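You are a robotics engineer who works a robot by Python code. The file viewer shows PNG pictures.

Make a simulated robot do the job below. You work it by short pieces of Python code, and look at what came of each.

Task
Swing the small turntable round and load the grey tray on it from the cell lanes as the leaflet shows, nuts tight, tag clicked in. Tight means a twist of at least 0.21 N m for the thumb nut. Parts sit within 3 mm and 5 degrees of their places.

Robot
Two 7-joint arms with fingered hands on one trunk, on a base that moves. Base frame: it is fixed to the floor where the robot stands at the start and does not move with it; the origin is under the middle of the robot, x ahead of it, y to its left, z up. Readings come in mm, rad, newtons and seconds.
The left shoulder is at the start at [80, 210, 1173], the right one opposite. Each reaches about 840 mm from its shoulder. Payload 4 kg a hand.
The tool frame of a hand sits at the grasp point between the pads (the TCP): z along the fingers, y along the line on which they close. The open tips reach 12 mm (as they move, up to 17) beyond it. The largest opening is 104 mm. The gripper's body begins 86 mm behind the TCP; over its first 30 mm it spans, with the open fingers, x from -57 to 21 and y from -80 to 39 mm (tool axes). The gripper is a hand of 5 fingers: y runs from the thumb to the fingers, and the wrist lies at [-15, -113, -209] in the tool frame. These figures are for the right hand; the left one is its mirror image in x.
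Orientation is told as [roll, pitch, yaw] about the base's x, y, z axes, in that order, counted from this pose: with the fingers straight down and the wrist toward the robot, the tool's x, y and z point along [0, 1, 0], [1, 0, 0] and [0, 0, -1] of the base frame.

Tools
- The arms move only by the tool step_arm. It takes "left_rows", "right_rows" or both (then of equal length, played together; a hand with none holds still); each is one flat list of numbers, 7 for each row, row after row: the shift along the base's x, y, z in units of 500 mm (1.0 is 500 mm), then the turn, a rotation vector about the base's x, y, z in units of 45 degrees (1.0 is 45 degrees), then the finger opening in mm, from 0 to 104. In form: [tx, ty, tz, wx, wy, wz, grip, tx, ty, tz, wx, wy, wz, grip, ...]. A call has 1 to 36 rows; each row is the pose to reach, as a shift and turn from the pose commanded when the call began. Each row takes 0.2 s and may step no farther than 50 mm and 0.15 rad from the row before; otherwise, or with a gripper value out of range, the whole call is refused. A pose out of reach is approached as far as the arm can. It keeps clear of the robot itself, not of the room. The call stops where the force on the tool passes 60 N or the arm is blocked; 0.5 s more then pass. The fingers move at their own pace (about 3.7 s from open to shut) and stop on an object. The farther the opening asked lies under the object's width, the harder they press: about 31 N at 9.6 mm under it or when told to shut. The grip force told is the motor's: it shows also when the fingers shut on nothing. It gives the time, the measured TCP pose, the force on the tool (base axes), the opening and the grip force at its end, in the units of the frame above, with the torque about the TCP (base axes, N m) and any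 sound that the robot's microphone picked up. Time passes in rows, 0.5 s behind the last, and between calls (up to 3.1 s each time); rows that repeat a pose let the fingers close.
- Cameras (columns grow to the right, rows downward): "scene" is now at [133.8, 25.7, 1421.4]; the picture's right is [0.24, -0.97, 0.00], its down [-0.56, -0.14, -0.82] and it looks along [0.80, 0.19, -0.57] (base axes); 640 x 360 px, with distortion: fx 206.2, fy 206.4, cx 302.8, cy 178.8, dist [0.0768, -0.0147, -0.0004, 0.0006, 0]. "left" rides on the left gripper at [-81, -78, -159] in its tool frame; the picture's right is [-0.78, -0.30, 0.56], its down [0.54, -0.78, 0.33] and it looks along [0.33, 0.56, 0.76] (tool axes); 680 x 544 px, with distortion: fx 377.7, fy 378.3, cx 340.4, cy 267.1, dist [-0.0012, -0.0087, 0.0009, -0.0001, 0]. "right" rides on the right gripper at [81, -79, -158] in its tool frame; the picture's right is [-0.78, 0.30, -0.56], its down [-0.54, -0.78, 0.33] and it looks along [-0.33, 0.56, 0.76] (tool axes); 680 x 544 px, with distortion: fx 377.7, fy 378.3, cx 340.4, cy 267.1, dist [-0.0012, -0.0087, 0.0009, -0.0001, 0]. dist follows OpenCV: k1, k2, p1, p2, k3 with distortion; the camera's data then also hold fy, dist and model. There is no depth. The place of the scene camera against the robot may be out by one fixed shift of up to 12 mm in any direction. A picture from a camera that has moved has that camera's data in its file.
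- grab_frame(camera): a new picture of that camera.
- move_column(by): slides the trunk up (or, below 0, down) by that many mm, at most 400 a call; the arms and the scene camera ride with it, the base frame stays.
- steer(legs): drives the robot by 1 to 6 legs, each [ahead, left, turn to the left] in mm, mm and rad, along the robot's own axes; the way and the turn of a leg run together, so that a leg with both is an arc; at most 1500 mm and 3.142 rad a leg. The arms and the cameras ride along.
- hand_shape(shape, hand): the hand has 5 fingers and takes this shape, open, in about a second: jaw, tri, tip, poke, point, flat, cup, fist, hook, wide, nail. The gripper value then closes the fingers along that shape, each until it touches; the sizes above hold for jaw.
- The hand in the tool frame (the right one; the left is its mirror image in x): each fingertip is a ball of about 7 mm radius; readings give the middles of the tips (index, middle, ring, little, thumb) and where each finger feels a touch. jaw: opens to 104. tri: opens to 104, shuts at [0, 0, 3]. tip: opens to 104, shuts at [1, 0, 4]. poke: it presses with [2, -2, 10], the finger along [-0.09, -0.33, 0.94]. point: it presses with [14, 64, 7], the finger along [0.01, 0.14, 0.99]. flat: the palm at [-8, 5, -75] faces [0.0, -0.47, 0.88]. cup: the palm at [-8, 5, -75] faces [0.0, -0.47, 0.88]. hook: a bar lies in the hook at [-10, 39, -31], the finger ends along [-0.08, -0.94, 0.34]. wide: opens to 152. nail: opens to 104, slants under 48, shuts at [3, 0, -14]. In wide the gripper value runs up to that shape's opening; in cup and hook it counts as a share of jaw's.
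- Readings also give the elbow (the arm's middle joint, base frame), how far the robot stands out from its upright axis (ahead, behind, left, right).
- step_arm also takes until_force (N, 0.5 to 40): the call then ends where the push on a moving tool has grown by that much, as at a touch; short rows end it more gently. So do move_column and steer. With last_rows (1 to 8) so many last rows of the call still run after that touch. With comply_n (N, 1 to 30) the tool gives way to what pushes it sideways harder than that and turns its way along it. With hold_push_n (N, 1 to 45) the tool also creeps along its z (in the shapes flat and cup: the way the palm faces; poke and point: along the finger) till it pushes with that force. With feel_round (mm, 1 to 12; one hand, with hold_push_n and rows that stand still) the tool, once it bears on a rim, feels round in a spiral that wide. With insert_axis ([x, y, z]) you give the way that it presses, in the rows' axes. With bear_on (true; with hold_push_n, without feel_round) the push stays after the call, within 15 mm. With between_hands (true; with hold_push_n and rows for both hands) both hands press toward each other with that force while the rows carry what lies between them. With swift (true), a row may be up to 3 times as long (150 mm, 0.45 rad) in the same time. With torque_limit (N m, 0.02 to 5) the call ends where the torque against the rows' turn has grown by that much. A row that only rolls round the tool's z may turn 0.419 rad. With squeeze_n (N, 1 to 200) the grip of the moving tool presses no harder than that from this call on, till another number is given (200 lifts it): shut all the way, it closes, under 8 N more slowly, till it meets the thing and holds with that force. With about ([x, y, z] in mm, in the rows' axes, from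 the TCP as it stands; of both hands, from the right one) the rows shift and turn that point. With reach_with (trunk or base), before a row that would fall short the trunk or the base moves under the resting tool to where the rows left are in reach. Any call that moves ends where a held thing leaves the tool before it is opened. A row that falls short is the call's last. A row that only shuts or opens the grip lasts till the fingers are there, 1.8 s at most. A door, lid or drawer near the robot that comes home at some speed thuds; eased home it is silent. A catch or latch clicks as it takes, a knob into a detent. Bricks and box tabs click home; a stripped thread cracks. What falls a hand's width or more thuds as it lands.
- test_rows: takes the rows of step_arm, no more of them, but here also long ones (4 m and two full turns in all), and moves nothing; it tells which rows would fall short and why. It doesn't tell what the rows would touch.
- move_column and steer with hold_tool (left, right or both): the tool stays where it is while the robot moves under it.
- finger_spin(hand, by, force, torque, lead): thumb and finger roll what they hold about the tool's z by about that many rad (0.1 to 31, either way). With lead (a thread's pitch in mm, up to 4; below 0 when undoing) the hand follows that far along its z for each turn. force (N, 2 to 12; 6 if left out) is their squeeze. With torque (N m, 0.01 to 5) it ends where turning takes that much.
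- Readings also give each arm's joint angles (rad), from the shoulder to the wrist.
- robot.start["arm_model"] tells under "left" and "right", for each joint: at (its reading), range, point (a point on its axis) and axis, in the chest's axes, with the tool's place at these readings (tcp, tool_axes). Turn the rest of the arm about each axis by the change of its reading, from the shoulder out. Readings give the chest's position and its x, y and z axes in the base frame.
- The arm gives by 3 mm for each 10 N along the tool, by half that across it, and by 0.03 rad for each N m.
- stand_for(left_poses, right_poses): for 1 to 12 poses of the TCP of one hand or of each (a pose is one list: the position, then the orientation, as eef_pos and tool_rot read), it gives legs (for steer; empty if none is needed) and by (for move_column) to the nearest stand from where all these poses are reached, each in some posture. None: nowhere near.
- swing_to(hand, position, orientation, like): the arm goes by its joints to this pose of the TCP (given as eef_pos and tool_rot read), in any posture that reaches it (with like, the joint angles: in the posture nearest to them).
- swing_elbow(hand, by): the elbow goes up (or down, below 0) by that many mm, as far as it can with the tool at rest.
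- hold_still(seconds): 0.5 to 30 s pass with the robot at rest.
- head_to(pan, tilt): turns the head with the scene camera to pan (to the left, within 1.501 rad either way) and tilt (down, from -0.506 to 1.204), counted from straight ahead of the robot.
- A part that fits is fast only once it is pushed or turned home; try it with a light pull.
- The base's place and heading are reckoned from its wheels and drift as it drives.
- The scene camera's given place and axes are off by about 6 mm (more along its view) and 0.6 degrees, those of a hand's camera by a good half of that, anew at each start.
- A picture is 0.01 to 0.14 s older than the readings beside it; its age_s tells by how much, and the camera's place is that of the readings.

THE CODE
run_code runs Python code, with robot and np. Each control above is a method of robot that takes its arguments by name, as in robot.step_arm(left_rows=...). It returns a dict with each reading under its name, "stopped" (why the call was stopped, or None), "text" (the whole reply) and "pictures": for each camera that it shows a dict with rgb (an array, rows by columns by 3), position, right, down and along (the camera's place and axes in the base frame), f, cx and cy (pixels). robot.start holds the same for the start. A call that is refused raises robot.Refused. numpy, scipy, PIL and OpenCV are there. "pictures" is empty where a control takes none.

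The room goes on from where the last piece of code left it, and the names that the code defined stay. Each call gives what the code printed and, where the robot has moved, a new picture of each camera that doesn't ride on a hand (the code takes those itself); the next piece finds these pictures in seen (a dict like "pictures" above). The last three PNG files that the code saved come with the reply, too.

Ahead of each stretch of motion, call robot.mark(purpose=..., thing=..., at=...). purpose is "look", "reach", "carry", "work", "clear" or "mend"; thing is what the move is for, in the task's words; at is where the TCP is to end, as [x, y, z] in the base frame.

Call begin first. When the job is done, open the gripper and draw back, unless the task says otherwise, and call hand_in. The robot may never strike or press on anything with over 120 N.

Request:
begin()

```text
The code runs in /workdir/runs/start0.
t: 0.0
left_eef_pos: [502.8, 269.8, 1044.6]
left_tool_rot: [-0.001, 0.002, -0.001]
left_wrist_force: [-0.2, -0.4, -0.4]
left_ft_torque: [-0.01, 0.0, 0.0]
left_width: 103.7
left_grip_force: 0.1
left_shape: jaw
left_fingertips: [[-6.4, 58.4, 3.5], [11.0, 59.2, 3.6], [27.6, 59.7, 0.1], [43.4, 57.3, -18.9], [-0.1, -59.5, 2.0]]
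left_joint angles: [0.609, 0.967, -0.456, 1.866, 0.553, -2.012, 0.227]
left_elbow: [268.0, 350.8, 988.6]
right_eef_pos: [502.7, -120.1, 1056.2]
right_tool_rot: [-0.001, 0.001, 0.0]
right_wrist_force: [0.0, -0.3, -0.6]
right_ft_torque: [0.0, -0.02, 0.0]
right_width: 103.9
right_grip_force: 0.0
right_shape: jaw
right_fingertips: [[5.8, 58.3, 2.7], [-10.1, 58.9, 3.9], [-28.3, 59.7, 0.4], [-43.4, 57.4, -19.5], [-0.4, -59.1, 2.0]]
right_joint angles: [-0.642, 1.023, 0.492, 1.85, -0.614, -2.014, -0.269]
right_elbow: [271.0, -54.5, 1001.2]
trunk travel left (down, up): [-548.0, 292.0]
robot x, y, heading: [1.2, -1.1, -0.001]
stands out: [579.0, 270.0, 420.0, 299.0]
chest position: [3.2, 1.1, 1171.8]
chest axes: [[1.0, 0.0, -0.0027], [0.0, 1.0, -0.0009], [0.0027, 0.0009, 1.0]]
head pan, tilt: [0.239, 0.606]
at 0 s; pictures: scene
```

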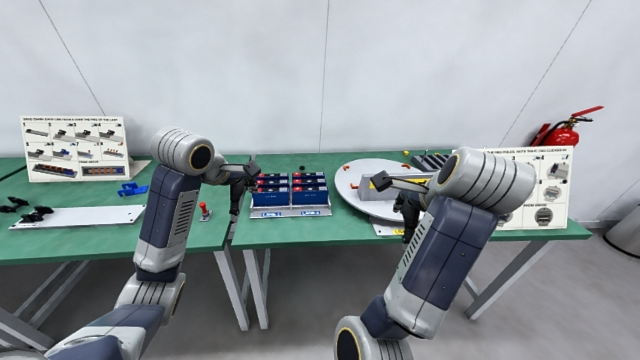

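```python
from PIL import Image
import cv2, json
print(robot.start.keys())
print(robot.start['arm_model'])
def save(p,name,scale=1,crop=None):
    im=Image.fromarray(p['rgb'])
    if crop: im=im.crop(crop)
    if scale!=1: im=im.resize((int(im.width*scale),int(im.height*scale)),Image.LANCZOS)
    im.save(name)
P={}
for c in ['scene','left','right']:
    r=robot.grab_frame(camera=c)
    P[c]=r['pictures'][c]
    print({k:v for k,v in P[c].items() if k!='rgb'})
save(P['scene'],'s.png',3)
save(P['left'],'l.png',2)
save(P['right'],'r.png',2)
```

```text
dict_keys(['stopped', 'text', 't', 'left_eef_pos', 'left_tool_rot', 'left_wrist_force', 'left_ft_torque', 'left_width', 'left_grip_force', 'left_shape', 'left_fingertips', 'left_joint angles', 'left_elbow', 'right_eef_pos', 'right_tool_rot', 'right_wrist_force', 'right_ft_torque', 'right_width', 'right_grip_force', 'right_shape', 'right_fingertips', 'right_joint angles', 'right_elbow', 'trunk travel left (down, up)', 'robot x, y, heading', 'stands out', 'chest position', 'chest axes', 'head pan, tilt', 'pictures', 'arm_model'])
{'left': {'at': [0.60842, 0.96639, -0.45571, 1.86541, 0.55257, -2.01202, 0.22637], 'range': [[-1.8675, 1.8675], [-1.15192, 2.16421], [-2.56563, 2.56563], [0.03491, 2.56563], [-2.86234, 2.86234], [-2.00713, 2.00713], [-3.00197, 3.00197]], 'point': [[76.6, 208.8, 70.5], [76.8, 208.9, 0.5], [137.7, 251.3, -50.4], [266.4, 351.6, -184.1], [292.1, 323.4, -93.8], [382.5, 281.8, 84.3], [424.9, 281.9, 28.6]], 'axis': [[-0.0027, -0.0009, 1.0], [0.5716, -0.8205, 0.0008], [-0.6767, -0.4709, 0.566], [0.3091, -0.8794, -0.3621], [-0.443, 0.2037, -0.8731], [-0.1787, -0.9744, -0.1367], [-0.6052, -0.0007, 0.7961]], 'slides': [False, False, False, False, False, False, False], 'tcp': [496.9, 267.0, -124.4], 'tool_axes':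 [[0.0, 1.0, 0.0009], [1.0, 0.0, 0.0043], [0.0043, 0.0009, -1.0]]}, 'right': {'at': [-0.64246, 1.02346, 0.49166, 1.85022, -0.61488, -2.01376, -0.26878], 'range': [[-1.8675, 1.8675], [-1.15192, 2.16421], [-2.56563, 2.56563], [0.03491, 2.56563], [-2.86234, 2.86234], [-2.00713, 2.00713], [-3.00197, 3.00197]], 'point': [[76.6, -211.2, 70.1], [76.8, -211.1, 0.1], [138.5, -165.0, -46.5], [269.3, -55.4, -170.4], [294.3, -87.8, -81.3], [382.8, -136.9, 95.8], [425.2, -136.8, 40.1]], 'axis': [[0.0027, 0.0009, -1.0], [0.5992, -0.8006, 0.0009], [0.685, 0.5122, -0.5181], [0.3326, -0.8526, -0.403], [0.4341, -0.2409, 0.8681], [-0.2113, -0.9639, -0.1619], [0.6052, 0.0011, -0.7961]], 'slides': [False, False, False, False, False, False, False], 'tcp': [497.2, -121.7, -112.9], 'tool_axes': [[-0.0002, 1.0, 0.0012], [1.0, 0.0001, 0.0042], [0.0042, 0.0012, -1.0]]}}
{'position': array([ 133.8,   25.7, 1421.4]), 'right': array([ 2.367e-01, -9.716e-01,  3.000e-04]), 'down': array([-0.556 , -0.1357, -0.82  ]), 'along': array([ 0.7968,  0.194 , -0.5723]), 'f': 206.2, 'cx': 302.8, 'cy': 178.8, 'fy': 206.4, 'dist': array([ 0.0768, -0.0147, -0.0004,  0.0006,  0.    ]), 'model': 'radial', 'age_s': 0.1}
{'position': array([ 424.2,  188.3, 1203.5]), 'right': array([-0.2966, -0.7768, -0.5554]), 'down': array([-0.7769,  0.5345, -0.3327]), 'along': array([ 0.5553,  0.3328, -0.7621]), 'f': 377.7, 'cx': 340.4, 'cy': 267.1, 'fy': 378.3, 'dist': array([-0.0012, -0.0087,  0.0009, -0.0001,  0.    ]), 'model': 'radial', 'age_s': 0.098}
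{'position': array([ 423.9,  -38.3, 1215.6]), 'right': array([ 0.2972, -0.7759,  0.5564]), 'down': array([-0.7762, -0.5357, -0.3326]), 'along': array([ 0.5561, -0.333 , -0.7615]), 'f': 377.7, 'cx': 340.4, 'cy': 267.1, 'fy': 378.3, 'dist': array([-0.0012, -0.0087,  0.0009, -0.0001,  0.    ]), 'model': 'radial', 'age_s': 0.11}
at 0 s; pictures: s.png, l.png, r.png
```

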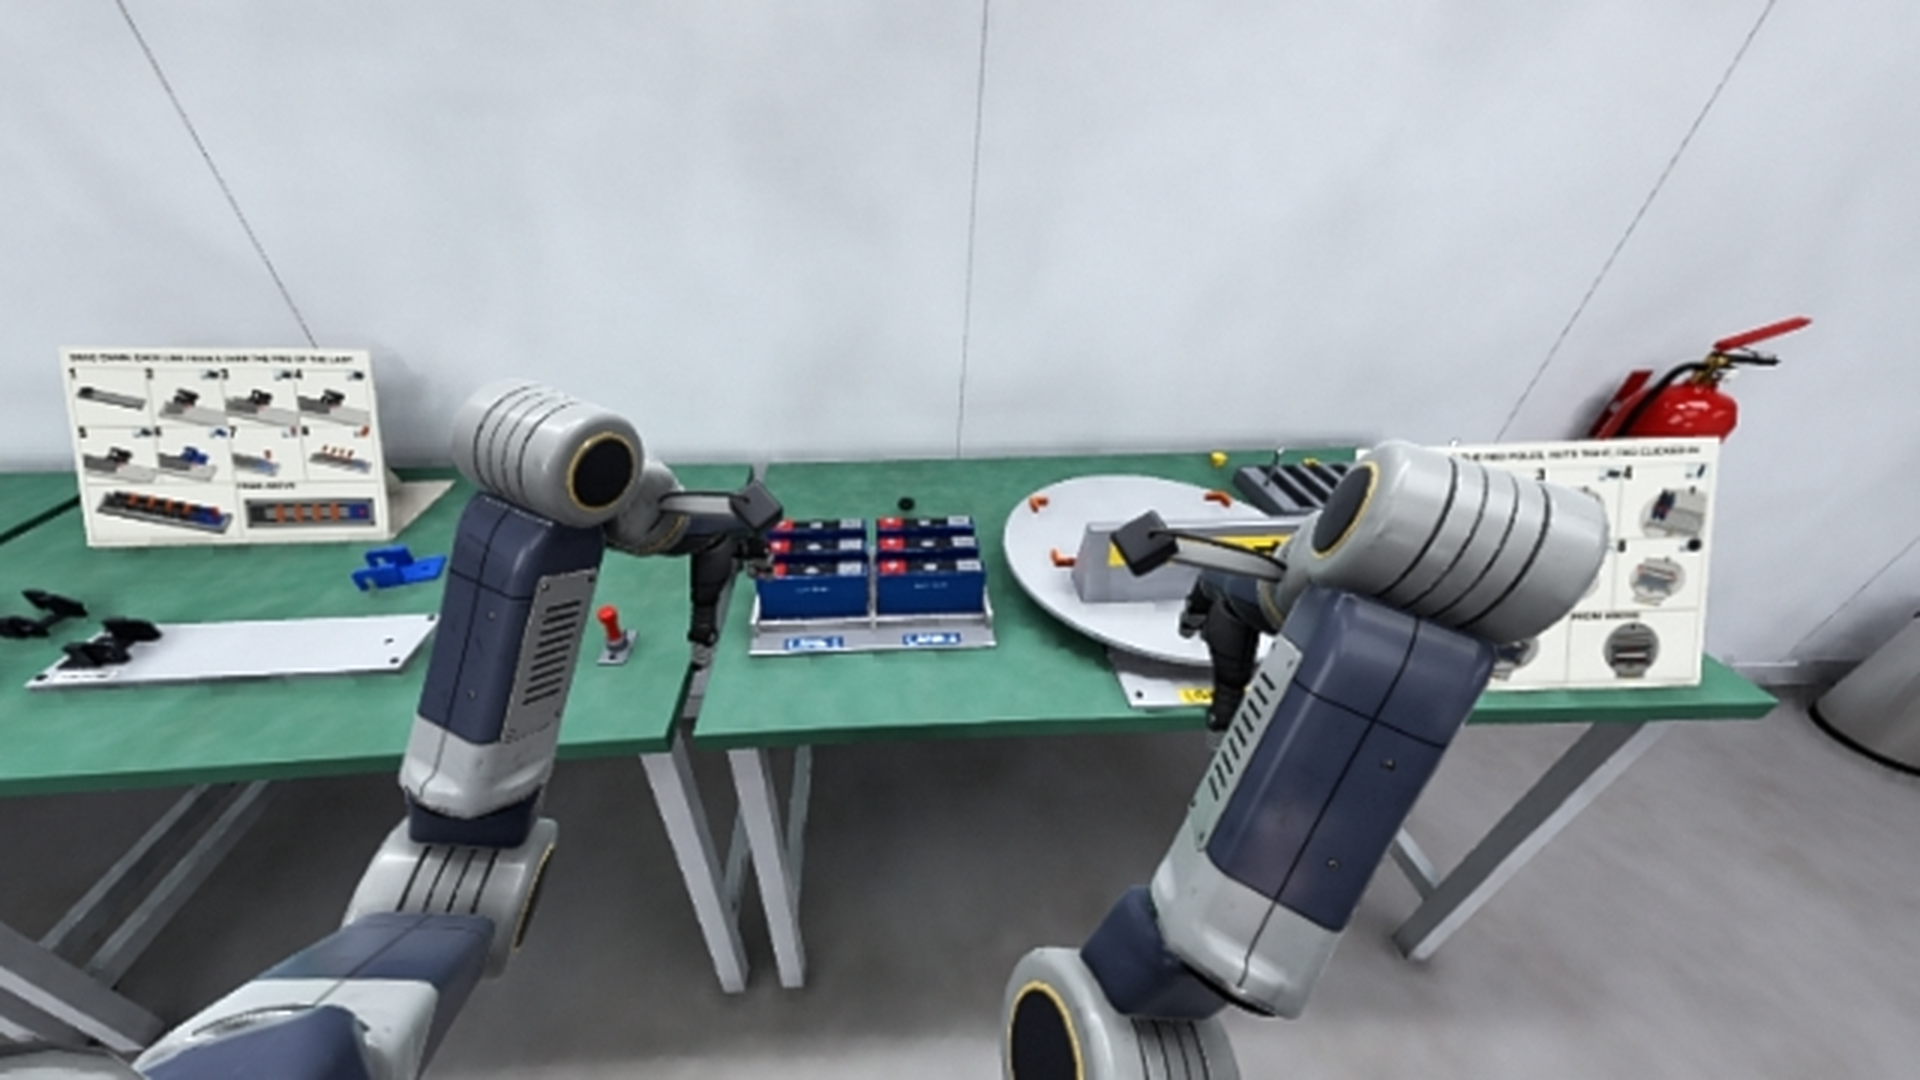

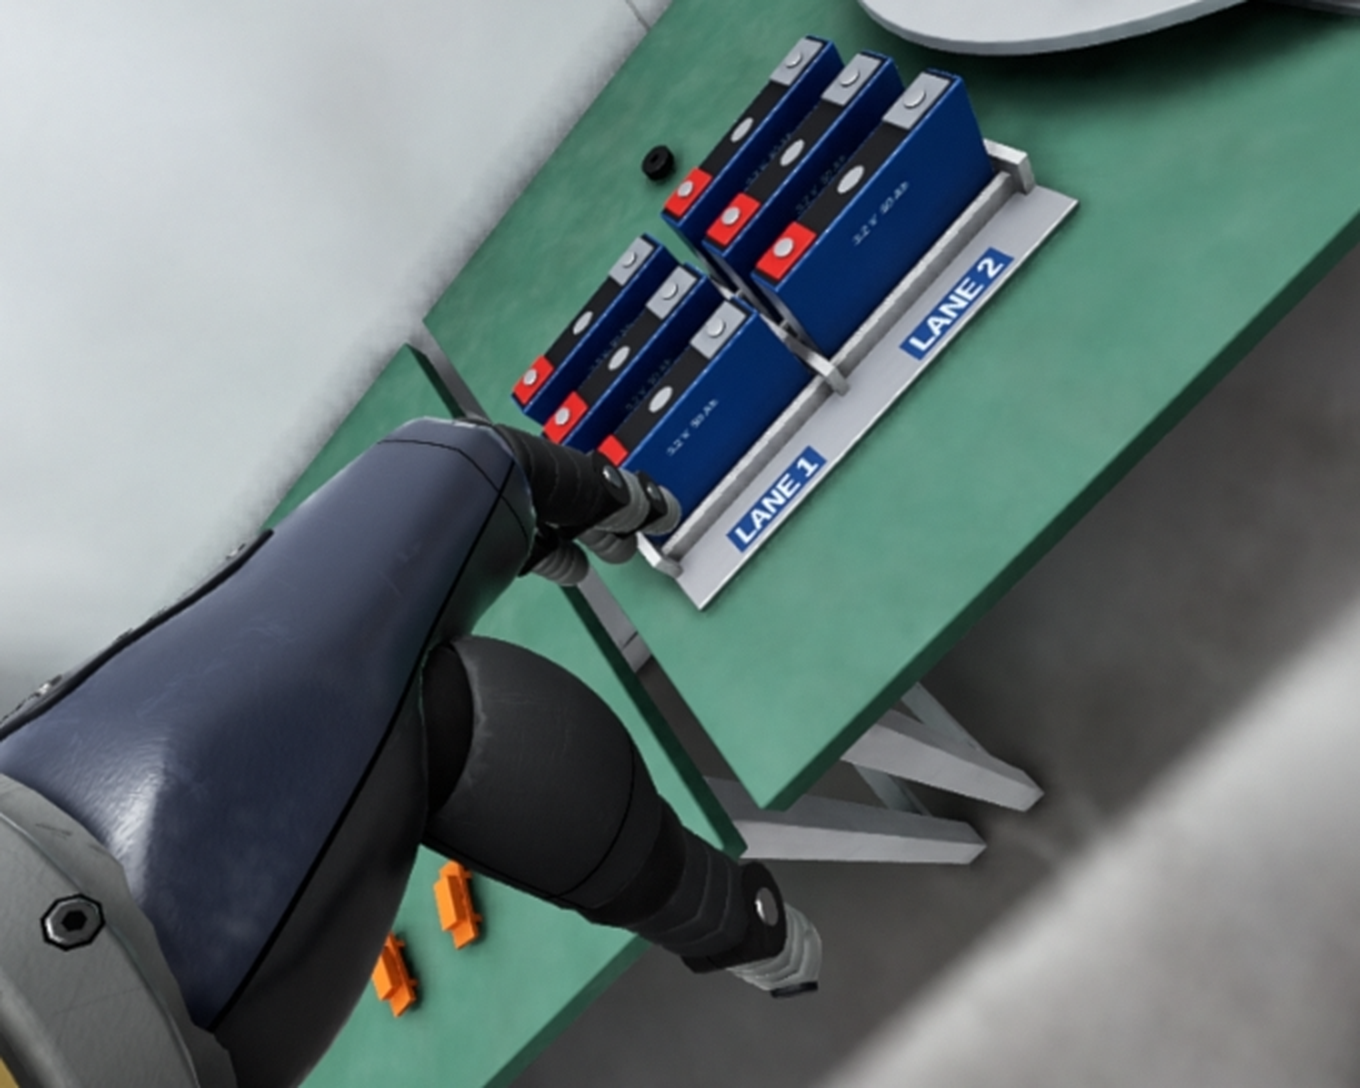

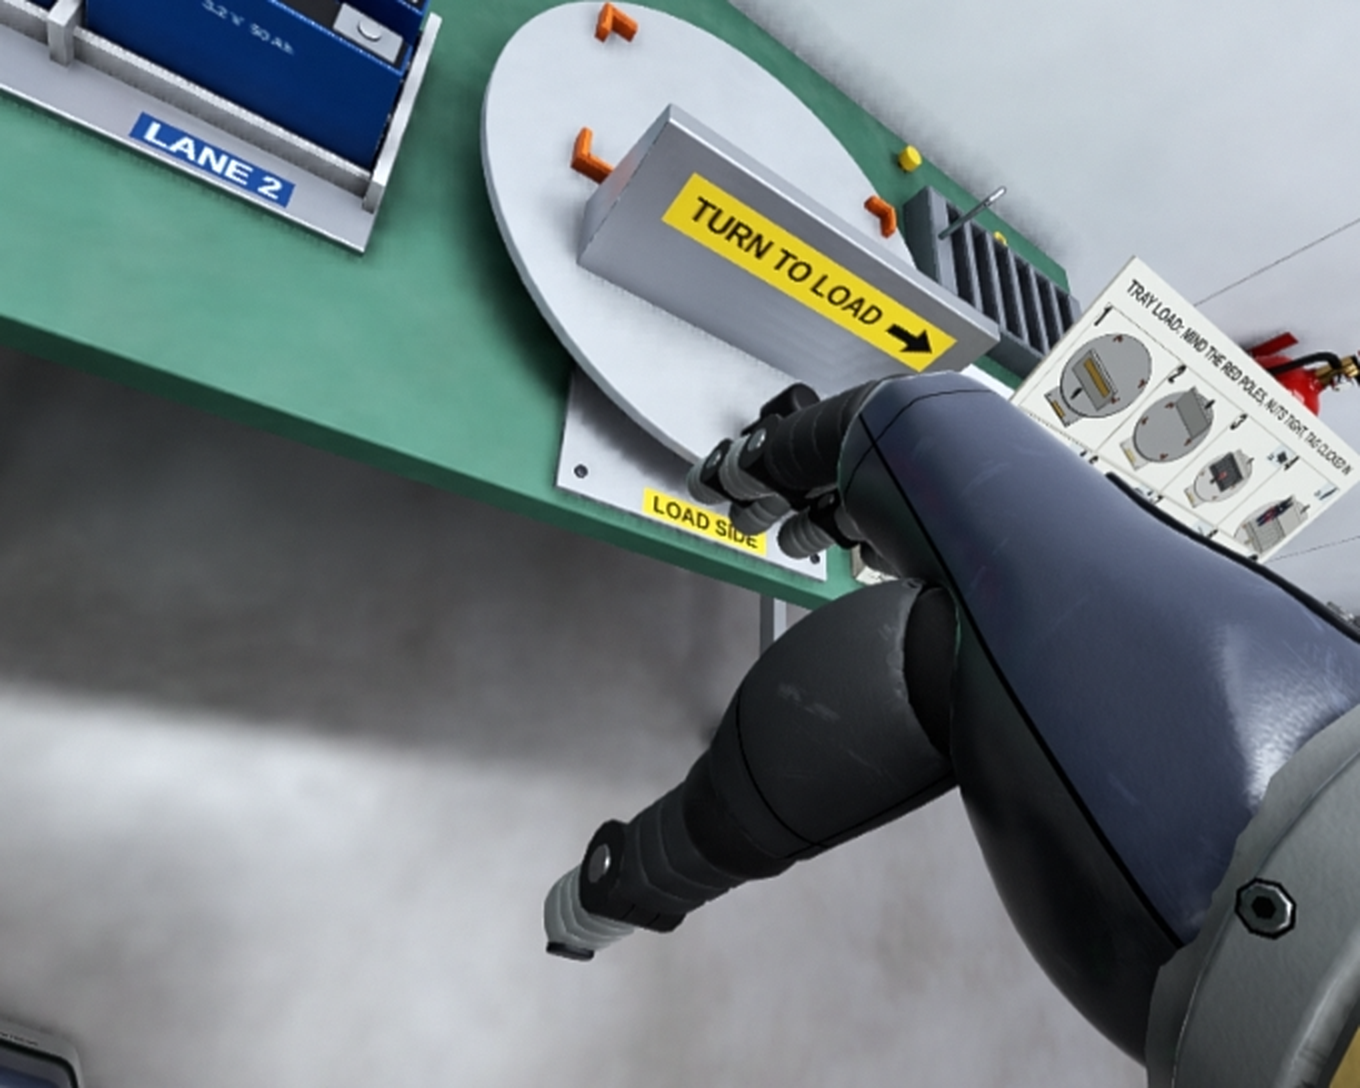

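```python
from scipy.spatial.transform import Rotation as Rot
def K(p): return np.array([[p['f'],0,p['cx']],[0,p['fy'],p['cy']],[0,0,1.]])
def Rc(p): return np.array([p['right'],p['down'],p['along']]).T
def ray(p,u,v):
    n=cv2.undistortPoints(np.array([[[u,v]]],float),K(p),np.array(p['dist'],float))[0,0]
    d=Rc(p)@np.array([n[0],n[1],1.]); return np.array(p['position'],float), d/np.linalg.norm(d)
def onz(p,u,v,z):
    o,d=ray(p,u,v); return o+d*(z-o[2])/d[2]
def proj(p,X):
    X=np.atleast_2d(np.array(X,float)); c=(X-p['position'])@np.linalg.inv(Rc(p)).T
    return cv2.projectPoints(c,np.zeros(3),np.zeros(3),K(p),np.array(p['dist'],float))[0][:,0]
def tri(obs):
    A=np.zeros((3,3));b=np.zeros(3);rs=[]
    for p,u,v in obs:
        o,d=ray(p,u,v);M=np.eye(3)-np.outer(d,d);A+=M;b+=M@o;rs.append((o,M))
    X=np.linalg.solve(A,b);return X.round(1),[round(float(np.linalg.norm(M@(X-o))),1) for o,M in rs]
np.set_printoptions(suppress=True,precision=3,linewidth=160)
P0=dict(P)
S,L,R=P0['scene'],P0['left'],P0['right']
# lane plate front right corner
print(tri([(S,996/3,646/3),(L,1078/2,202/2),(R,364/2,251/2)]))
print(tri([(S,751/3,654/3),(L,702/2,608/2)]))
print(tri([(S,697/3,738/3),(L,762/2,807/2)]))
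print('tt base corner',tri([(S,1130/3,705/3),(R,557/2,485/2)]))
print('leaflet TL',tri([(S,1357/3,450/3),(R,1136/2,256/2)]))
print('yellow',tri([(S,1218/3,458/3),(R,909/2,157/2)]))
print('stud top',tri([(S,1280/3,449/3),(R,1003/2,189/2)]))
print('black nut',tri([(S,906/3,503/3),(L,657/2,161/2)]))
save(S,'s.png',6,(320,120,600,260))
save(R,'r.png',6,(480,110,680,300))
```

```text
(array([751.5,  52.3, 813.5]), [2.6, 7.0, 5.0])
(array([626. , 346. , 855.7]), [1.8, 1.8])
(array([524.3, 371.1, 815.8]), [0.8, 0.8])
tt base corner (array([ 691.5, -118. ,  817. ]), [2.3, 2.3])
leaflet TL (array([ 919.4, -329.7, 1070.3]), [1.5, 1.5])
yellow (array([1402.3, -320.1,  812.8]), [2.1, 2.1])
stud top (array([1178.4, -342.4,  946.4]), [0.8, 0.8])
black nut (array([1032.7,  248.7,  839. ]), [6.5, 6.5])
at 0 s; pictures: s.png, r.png
```

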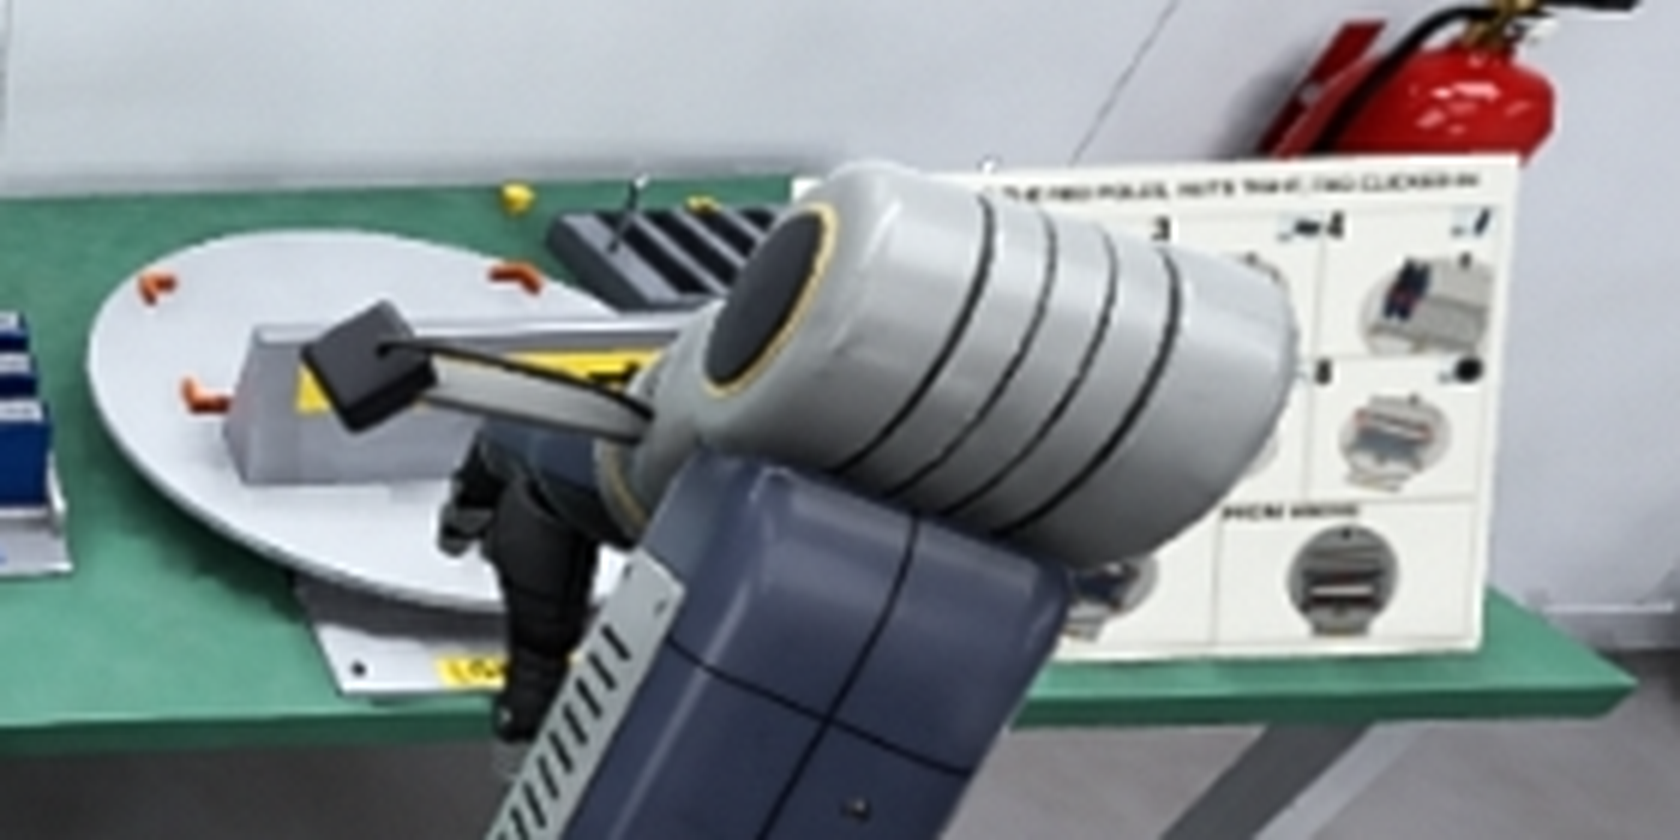

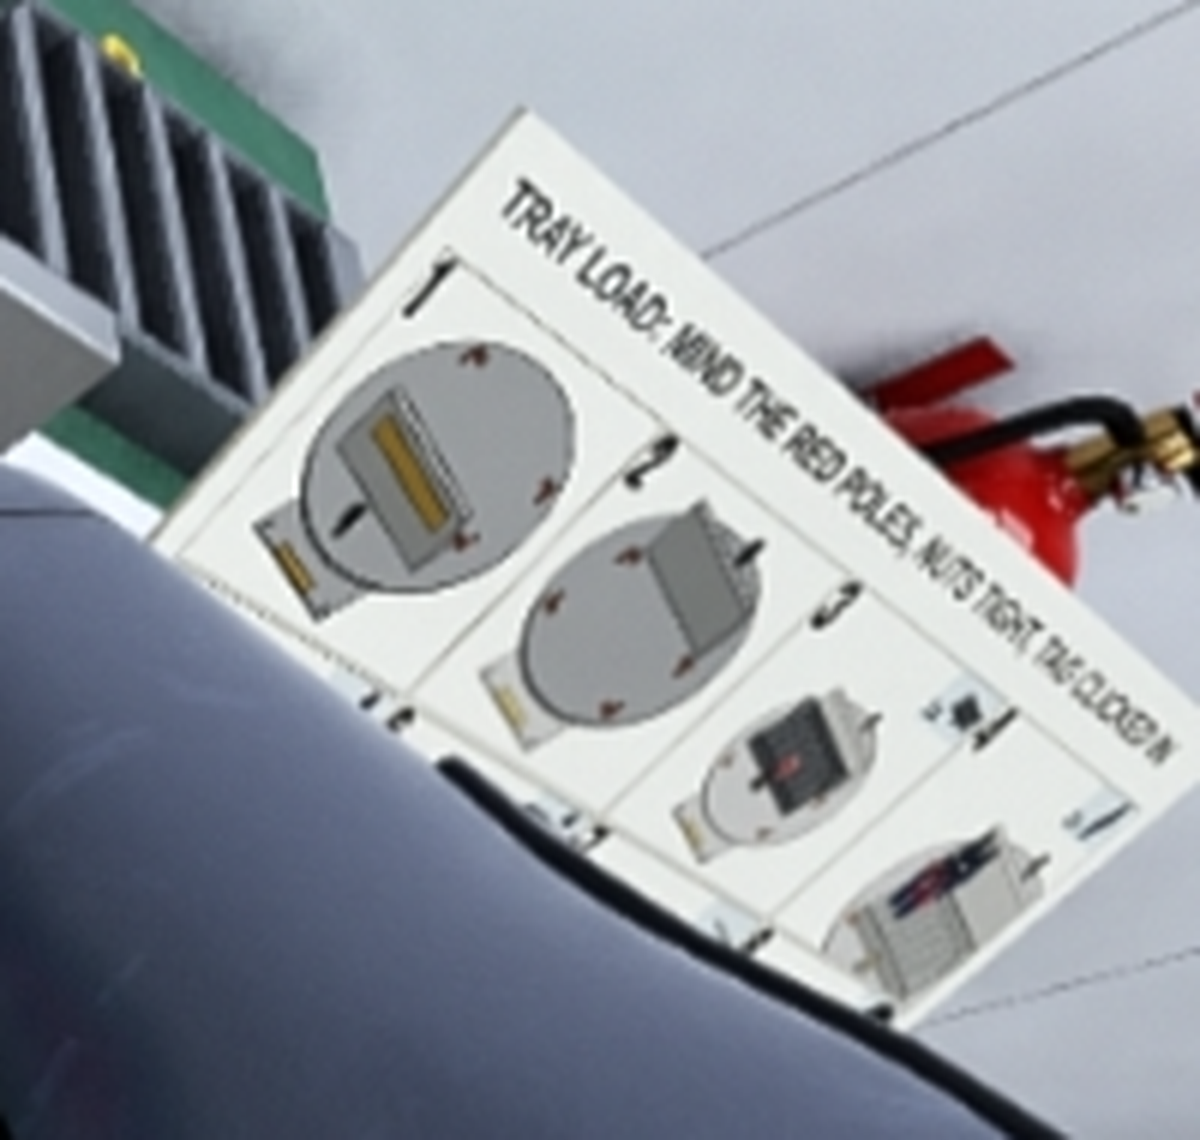

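```python
for n,(u,v) in dict(tFL=(697,738),tFR=(1779,701),tBL=(766,464),tB=(1356,447),leafBR=(1700,685),leafB=(1492,689),laneFL=(751,654),laneFR=(996,646),ttb=(1130,705),nut=(906,506),yel=(1218,462),yel2=(1312,465)).items():
    print(n,onz(S,u/3,v/3,812).round(0))
print('leafTR',onz(S,1719/3,437/3,1070).round(0),'TL',onz(S,1357/3,450/3,1070).round(0))
for n,(u,v) in dict(e1=(0,315),e2=(820,597),laneFR=(364,251),ttb=(557,485),ttb2=(826,578),tBR=(1066,270),tB=(730,3)).items():
    print('R',n,onz(R,u/2,v/2,812).round(0))
for n,(u,v) in dict(tFL=(762,807),e=(1358,197),tBL=(426,323),laneFR=(1078,202),laneFL=(702,608),nut=(660,166)).items():
    print('L',n,onz(L,u/2,v/2,812).round(0))
```

```text
tFL [527. 374. 812.]
tFR [ 896. -836.  812.]
tBL [1165.  578.  812.]
tB [1517. -594.  812.]
leafBR [ 904. -770.  812.]
leafB [ 835. -537.  812.]
laneFL [664. 373. 812.]
laneFR [756.  54. 812.]
ttb [ 696. -117.  812.]
nut [1077.  260.  812.]
yel [1388. -316.  812.]
yel2 [1413. -489.  812.]
leafTR [1042. -723. 1070.] TL [ 923. -330. 1070.]
R e1 [601. 144. 812.]
R e2 [ 745. -344.  812.]
R laneFR [759.  52. 812.]
R ttb [ 695. -121.  812.]
R ttb2 [ 764. -346.  812.]
R tBR [1521. -645.  812.]
R tB [1348.  -43.  812.]
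L tFL [525. 372. 812.]
L e [648. -27. 812.]
L tBL [1134.  551.  812.]
L laneFR [744.  53. 812.]
L laneFL [652. 364. 812.]
L nut [1055.  251.  812.]
at 0 s; pictures: none, as the robot has not moved
```

```python
TH=np.radians(17.0)
RT=Rot.from_euler('z',TH).as_matrix()   # table axes (u ahead, v left) in base frame
def T2B(p): return np.array(p,float)@RT.T
def B2T(p): return np.array(p,float)@RT
R0=np.array([[0,1,0],[1,0,0],[0,0,-1.]]).T
def rpy2R(r): return Rot.from_euler('xyz',r).as_matrix()@R0
def R2rpy(M): return Rot.from_matrix(M@R0.T).as_euler('xyz')
def RTd(roll=0,pitch=0,yaw=0): return RT@Rot.from_euler('xyz',[roll,pitch,yaw],degrees=True).as_matrix()@R0
st=robot.start
CAM={}
for h in ['left','right']:
    M=rpy2R(st[h+'_tool_rot']);p=P0[h]
    U,_,Vt=np.linalg.svd(M.T@Rc(p))
    CAM[h]=(M.T@(p['position']-np.array(st[h+'_eef_pos'])),U@Vt)
print(CAM)
def vcam(h,pos,M):
    p=dict(P0[h]);p['position']=np.array(pos)+M@CAM[h][0];C=M@CAM[h][1]
    p['right'],p['down'],p['along']=C.T;return p
poly=np.array([(685,470),(740,420),(860,385),(900,370),(960,370),(1110,475),(1360,630),(1360,1088),(1140,1088),(1020,930),(950,780),(800,860),(680,915),(590,965),(540,940),(545,890),(590,825),(700,750),(760,650),(850,590),(780,555)])/2
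free=np.full((544,680),255,np.uint8);cv2.fillPoly(free,[poly.astype(np.int32)],0)
big=np.zeros((544+800,680+800),np.uint8);big[400:-400,400:-400]=free
sd=cv2.distanceTransform(big,cv2.DIST_L2,5)-cv2.distanceTransform(255-big,cv2.DIST_L2,5)
from scipy.ndimage import map_coordinates
from scipy.optimize import minimize, least_squares
TL,TR,BR,BL=[np.array(x,float) for x in [(784,-584,1070),(784,-998,1070),(639,-998,814),(639,-584,814)]]
g=np.array([TL+a*(TR-TL)+b*(BL-TL) for a in np.linspace(.02,.98,9) for b in np.linspace(.12,.98,7)])
nrm=np.cross(BL-TL,TR-TL);nrm/=np.linalg.norm(nrm);print(nrm)
def cost(x,v=False):
    M=RTd(*x[3:]);pos=T2B(x[:3]);c=vcam('right',pos,M)
    G=T2B(g);dep=(G-c['position'])@c['along']
    if dep.min()<50:return 1e6
    uv=proj(c,G);d=map_coordinates(sd,[uv[:,1]+400,uv[:,0]+400],order=1,mode='nearest')
    J1=proj(c,T2B(g+(TR-TL)/414))-uv;J2=proj(c,T2B(g+(BL-TL)/294))-uv
    s=np.linalg.svd(np.stack([J1,J2],-1),compute_uv=False)[:,1]
    tips=B2T(pos+np.array([[6,66,10],[-43,66,0],[0,-60,10]])@M.T);cl=((tips-TL)@nrm).min()
    if v:print(s.min(),s.mean(),d.min(),cl,B2T(c['position']))
    return -100*(s.mean()+s.min())/2+np.sum(np.clip(8-d,0,None)**2)*.02+max(0,55-cl)**2+0.002*(x[3]**2+(x[4]+30)**2+x[5]**2)
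best=[]
for r0 in [-30,0,30]:
    o=minimize(cost,[600,-880,1020,r0,-25,0],method='Powell');best.append(o);print(o.fun,o.x.round(0));cost(o.x,True)
```

```text
{'left': (array([ -81.737,  -78.836, -158.661]), array([[-0.777,  0.534,  0.334],
       [-0.295, -0.777,  0.557],
       [ 0.557,  0.334,  0.761]])), 'right': (array([  81.641,  -78.959, -159.403]), array([[-0.777, -0.535, -0.332],
       [ 0.297, -0.776,  0.557],
       [-0.556,  0.334,  0.761]]))}
[-0.87   0.     0.493]
-86.5501702262628 [ 545. -946. 1103.   -9.  -19.   30.]
0.8976307867150763 0.9101275423950926 1.0000013 173.94662871254658 [ 386.844 -915.575 1213.702]
-77.47297468009381 [  448. -1012.  1057.    14.   -26.     8.]
0.7893146304884855 0.7958992298322791 2.2650554 235.3747436020051 [ 296.661 -991.573 1179.157]
-44.941924383705775 [  613. -1038.  1084.    50.   -23.    -9.]
0.6014737267222642 0.7961960274517269 -15.3788 93.58815482852066 [  467.307 -1085.166  1205.501]
at 0 s; pictures: none, as the robot has not moved
```

```python
from scipy.optimize import differential_evolution
for (a0,a1) in [(.02,.98),(.02,.52)]:
    g=np.array([TL+a*(TR-TL)+b*(BL-TL) for a in np.linspace(a0,a1,7) for b in np.linspace(.14,.97,7)])
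    o=differential_evolution(cost,[(450,720),(-1050,-500),(880,1150),(-35,35),(-70,0),(-40,40)],maxiter=80,popsize=12,seed=1,tol=1e-3)
    print(o.fun,o.x.round(0));cost(o.x,True)
```

```text
-88.68457210111734 [ 550. -942. 1099.   -9.  -19.   30.]
0.9140072805434664 0.9242442372741506 2.931647 168.04382104028014 [ 391.747 -910.523 1210.255]
-122.72457152859002 [ 646. -772. 1046.    3.  -24.   18.]
1.249072804628469 1.2611749471749956 1.2547506 58.10692486222186 [ 491.516 -746.887 1163.743]
at 0 s; pictures: none, as the robot has not moved
```

```python
from scipy.spatial.transform import Slerp
from scipy.interpolate import PchipInterpolator
last=dict(robot.start)
CMD={h:[np.array(last[h+'_eef_pos'],float),rpy2R(last[h+'_tool_rot']),104.] for h in ['left','right']}
def upd(r,sync=()):
    last.update({k:v for k,v in r.items() if k!='pictures'})
    for h in sync:
        CMD[h][0]=np.array(last[h+'_eef_pos'],float);CMD[h][1]=rpy2R(last[h+'_tool_rot'])
    return r
def pose(h): return B2T(last[h+'_eef_pos']), np.degrees(R2rpy(RT.T@rpy2R(last[h+'_tool_rot'])))
def show(*hs):
    print('t',last['t'],'stopped',last.get('stopped'), [l for l in last['text'].split('\n') if 'sound' in l.lower() or 'heard' in l.lower()])
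    for h in hs:
        p,r=pose(h);print(h,'T',p.round(1),r.round(1),'F(T)',B2T(last[h+'_wrist_force']).round(1),'M',B2T(last[h+'_ft_torque']).round(2),'w',last[h+'_width'],'gf',last[h+'_grip_force'],'q',last[h+'_joint angles'],'elb',B2T(last[h+'_elbow']).round(0))
        for k in last:
            if k.startswith(h) and 'touch' in k and k in last['text']: print('  ',k,last[k])
def basepose():
    x,y,hd=last['robot x, y, heading'];p=B2T([x,y,0]);return p[0],p[1],hd-TH
def leg_to(u,v,hd=0.):
    u0,v0,h0=basepose();th=hd-h0;c,s=np.cos(h0),np.sin(h0)
    d=np.array([[c,s],[-s,c]])@np.array([u-u0,v-v0])
    if abs(th)>1e-4:
        d=np.linalg.solve(np.array([[np.sin(th),-(1-np.cos(th))],[1-np.cos(th),np.sin(th)]])/th,d)
    return [float(d[0]),float(d[1]),float(th)]
def mkpath(h,wps,step=40,astep=0.12,n=None,ease=True,start=None):
    # wps: list of (pos in table frame, rpy deg or matrix or None, grip or None); smooth curve through them
    p0,M0,g0=start or CMD[h];Ps=[p0];Ms=[M0];Gs=[g0]
    for w in wps:
        p,r,g=(list(w)+[None,None])[:3]
        Ps.append(T2B(p) if p is not None else Ps[-1]);Ms.append(Ms[-1] if r is None else (np.array(r) if np.ndim(r)==2 else RTd(*r)));Gs.append(Gs[-1] if g is None else g)
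    Rs=Rot.from_matrix(Ms)
    L=[max(np.linalg.norm(Ps[i+1]-Ps[i])/step,(Rs[i+1]*Rs[i].inv()).magnitude()/astep,1e-3) for i in range(len(wps))]
    s=np.r_[0,np.cumsum(L)];pi=PchipInterpolator(s,np.array(Ps));sl=Slerp(s,Rs)
    m=n or max(1,int(np.ceil(s[-1]+(1 if ease and s[-1]>1 else 0))))
    while True:
        w=np.ones(m)
        if ease and m>2: w[0]=w[-1]=.5
        ts=np.clip(np.cumsum(w)/w.sum()*s[-1],0,s[-1]);pp=pi(ts);rr=sl(ts)
        dp=np.linalg.norm(np.diff(np.vstack([p0,pp]),axis=0),axis=1).max();ra=sl(np.r_[0,ts]);da=(ra[1:]*ra[:-1].inv()).magnitude().max()
        if n or (dp<49 and da<max(.147,astep+.01)):break
        m+=1
    gg=np.interp(ts,s,Gs)
    return np.c_[(pp-p0)/500,(rr*Rs[0].inv()).as_rotvec()/(np.pi/4),gg],[Ps[-1],Ms[-1],Gs[-1]]
def go(h,wps,step=40,astep=.12,n=None,ease=True,hold=0,quiet=False,**kw):
    rows,end=mkpath(h,wps,step,astep,n,ease)
    if hold: rows=np.vstack([rows]+[rows[-1:]]*hold)
    r=robot.step_arm(**{h+'_rows':[float(x) for x in rows.ravel()]},**kw)
    CMD[h]=end
    upd(r,sync=[h] if (r['stopped'] or 'comply_n' in kw or 'hold_push_n' in kw) else [])
    if not quiet: show(h)
    return r
def test(h,wps,step=45,astep=.14):
    rows,end=mkpath(h,wps,step,astep)
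    if len(rows)>36: rows,end=mkpath(h,wps,step,astep,n=36)
    print(len(rows),robot.test_rows(**{h+'_rows':[float(x) for x in rows.ravel()]})['text'])
def mark(purpose,thing,at): robot.mark(purpose=purpose,thing=thing,at=[float(x) for x in T2B(at)])
def grab(c): return robot.grab_frame(camera=c)['pictures'][c]
def rect(p,O,ex,ey,w,h,s):
    # resample a plane (table frame) at s px/mm
    a,b=np.meshgrid(np.arange(int(w*s))/s,np.arange(int(h*s))/s)
    X=T2B(np.array(O,float)+a[...,None]*np.array(ex,float)+b[...,None]*np.array(ey,float))
    c=(X-p['position'])@np.linalg.inv(Rc(p)).T
    x,y=c[...,0]/c[...,2],c[...,1]/c[...,2];k1,k2,p1,p2,k3=p['dist'];r2=x*x+y*y;f=1+k1*r2+k2*r2*r2
    U=(x*f+2*p1*x*y+p2*(r2+2*x*x))*p['f']+p['cx'];V=(y*f+p1*(r2+2*y*y)+2*p2*x*y)*p['fy']+p['cy']
    U[(c[...,2]<1)|(r2>4)]=-10
    return cv2.remap(p['rgb'],U.astype(np.float32),V.astype(np.float32),cv2.INTER_LANCZOS4)
mark('look','leaflet',(646,-772,1046))
r=upd(robot.steer(legs=[leg_to(100,-450)]),sync=['left','right']);print(r['text']);print(basepose());show('left','right')
test('right',[((646,-772,1046),(3,-24,18)),((646,-965,1046),(3,-24,18))])
```

```text
t: 3.2
left_eef_pos: [631.0, 5.8, 1043.7]
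left_tool_rot: [-0.001, 0.003, 0.294]
left_wrist_force: [0.7, -0.2, -0.6]
left_ft_torque: [0.0, -0.03, -0.01]
left_width: 103.7
left_grip_force: 0.0
left_shape: jaw
left_fingertips: [[-6.4, 58.4, 3.5], [11.0, 59.2, 3.6], [27.6, 59.7, 0.1], [43.4, 57.3, -18.9], [-0.1, -59.5, 2.0]]
left_joint angles: [0.607, 0.967, -0.456, 1.864, 0.553, -2.014, 0.227]
left_elbow: [379.6, 17.5, 989.3]
right_eef_pos: [743.6, -364.6, 1056.4]
right_tool_rot: [0.0, 0.005, 0.295]
right_wrist_force: [-0.8, 0.1, -0.3]
right_ft_torque: [0.0, 0.03, -0.02]
right_width: 103.9
right_grip_force: 0.1
right_shape: jaw
right_fingertips: [[5.8, 58.3, 2.7], [-10.1, 58.9, 3.9], [-28.3, 59.7, 0.4], [-43.4, 57.4, -19.5], [-0.4, -59.1, 2.0]]
right_joint angles: [-0.641, 1.023, 0.492, 1.848, -0.614, -2.014, -0.269]
right_elbow: [504.5, -368.3, 1001.6]
trunk travel left (down, up): [-548.0, 292.0]
robot x, y, heading: [223.8, -397.1, 0.295]
stands out: [580.0, 270.0, 419.0, 300.0]
chest position: [229.9, -396.2, 1172.4]
chest axes: [[0.9569, 0.2904, -0.003], [-0.2904, 0.9569, -0.0005], [0.0027, 0.0014, 1.0]]
head pan, tilt: [0.239, 0.606]
(np.float64(97.92020043912859), np.float64(-445.18140610986995), np.float64(-0.001705972839036063))
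t 3.2 stopped None []
left T [ 605.1 -178.9 1043.7] [-0.1  0.2 -0.2] F(T) [ 0.6 -0.4 -0.6] M [-0.01 -0.03 -0.01] w 103.7 gf 0.0 q [0.607, 0.967, -0.456, 1.864, 0.553, -2.014, 0.227] elb [368. -94. 989.]
right T [ 604.5 -566.1 1056.4] [ 0.   0.3 -0.1] F(T) [-0.7  0.3 -0.3] M [ 0.01  0.03 -0.02] w 103.9 gf 0.1 q [-0.641, 1.023, 0.492, 1.848, -0.614, -2.014, -0.269] elb [ 375. -500. 1002.]
10 every row is in reach
right fingertips at the last pose, as now bent (base frame): [[939.0, -700.0, 1068.0], [950.0, -713.0, 1067.0], [959.0, -728.0, 1070.0], [960.0, -746.0, 1086.0], [855.0, -766.0, 1021.0]]
at 3 s; pictures: scene
```

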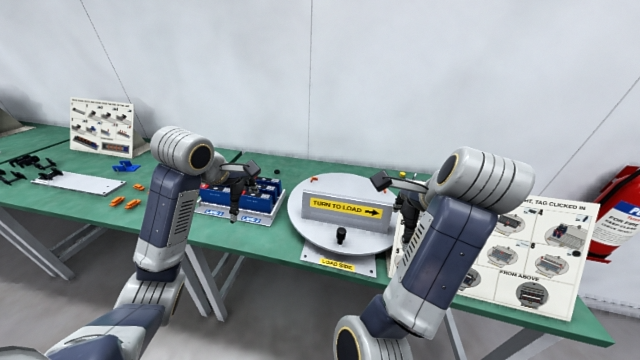

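```python
P1={c:grab(c) for c in ['scene','left','right']}
save(P1['scene'],'s.png',5,(270,140,640,340));save(P1['left'],'l.png',2);save(P1['right'],'r.png',2)
print(proj(P1['right'],T2B([TL,TR,BR,BL]))*2); print((proj(P1['scene'],T2B([TL,TR,BR,BL]))-[270,140])*5)
```

```text
[[ 870.777  270.435]
 [1372.8    746.698]
 [ 971.258  978.31 ]
 [ 468.186  717.705]]
[[ 660.539  201.216]
 [1634.534  320.716]
 [1485.575  899.178]
 [ 584.657  683.077]]
at 3 s; pictures: s.png, l.png, r.png
```

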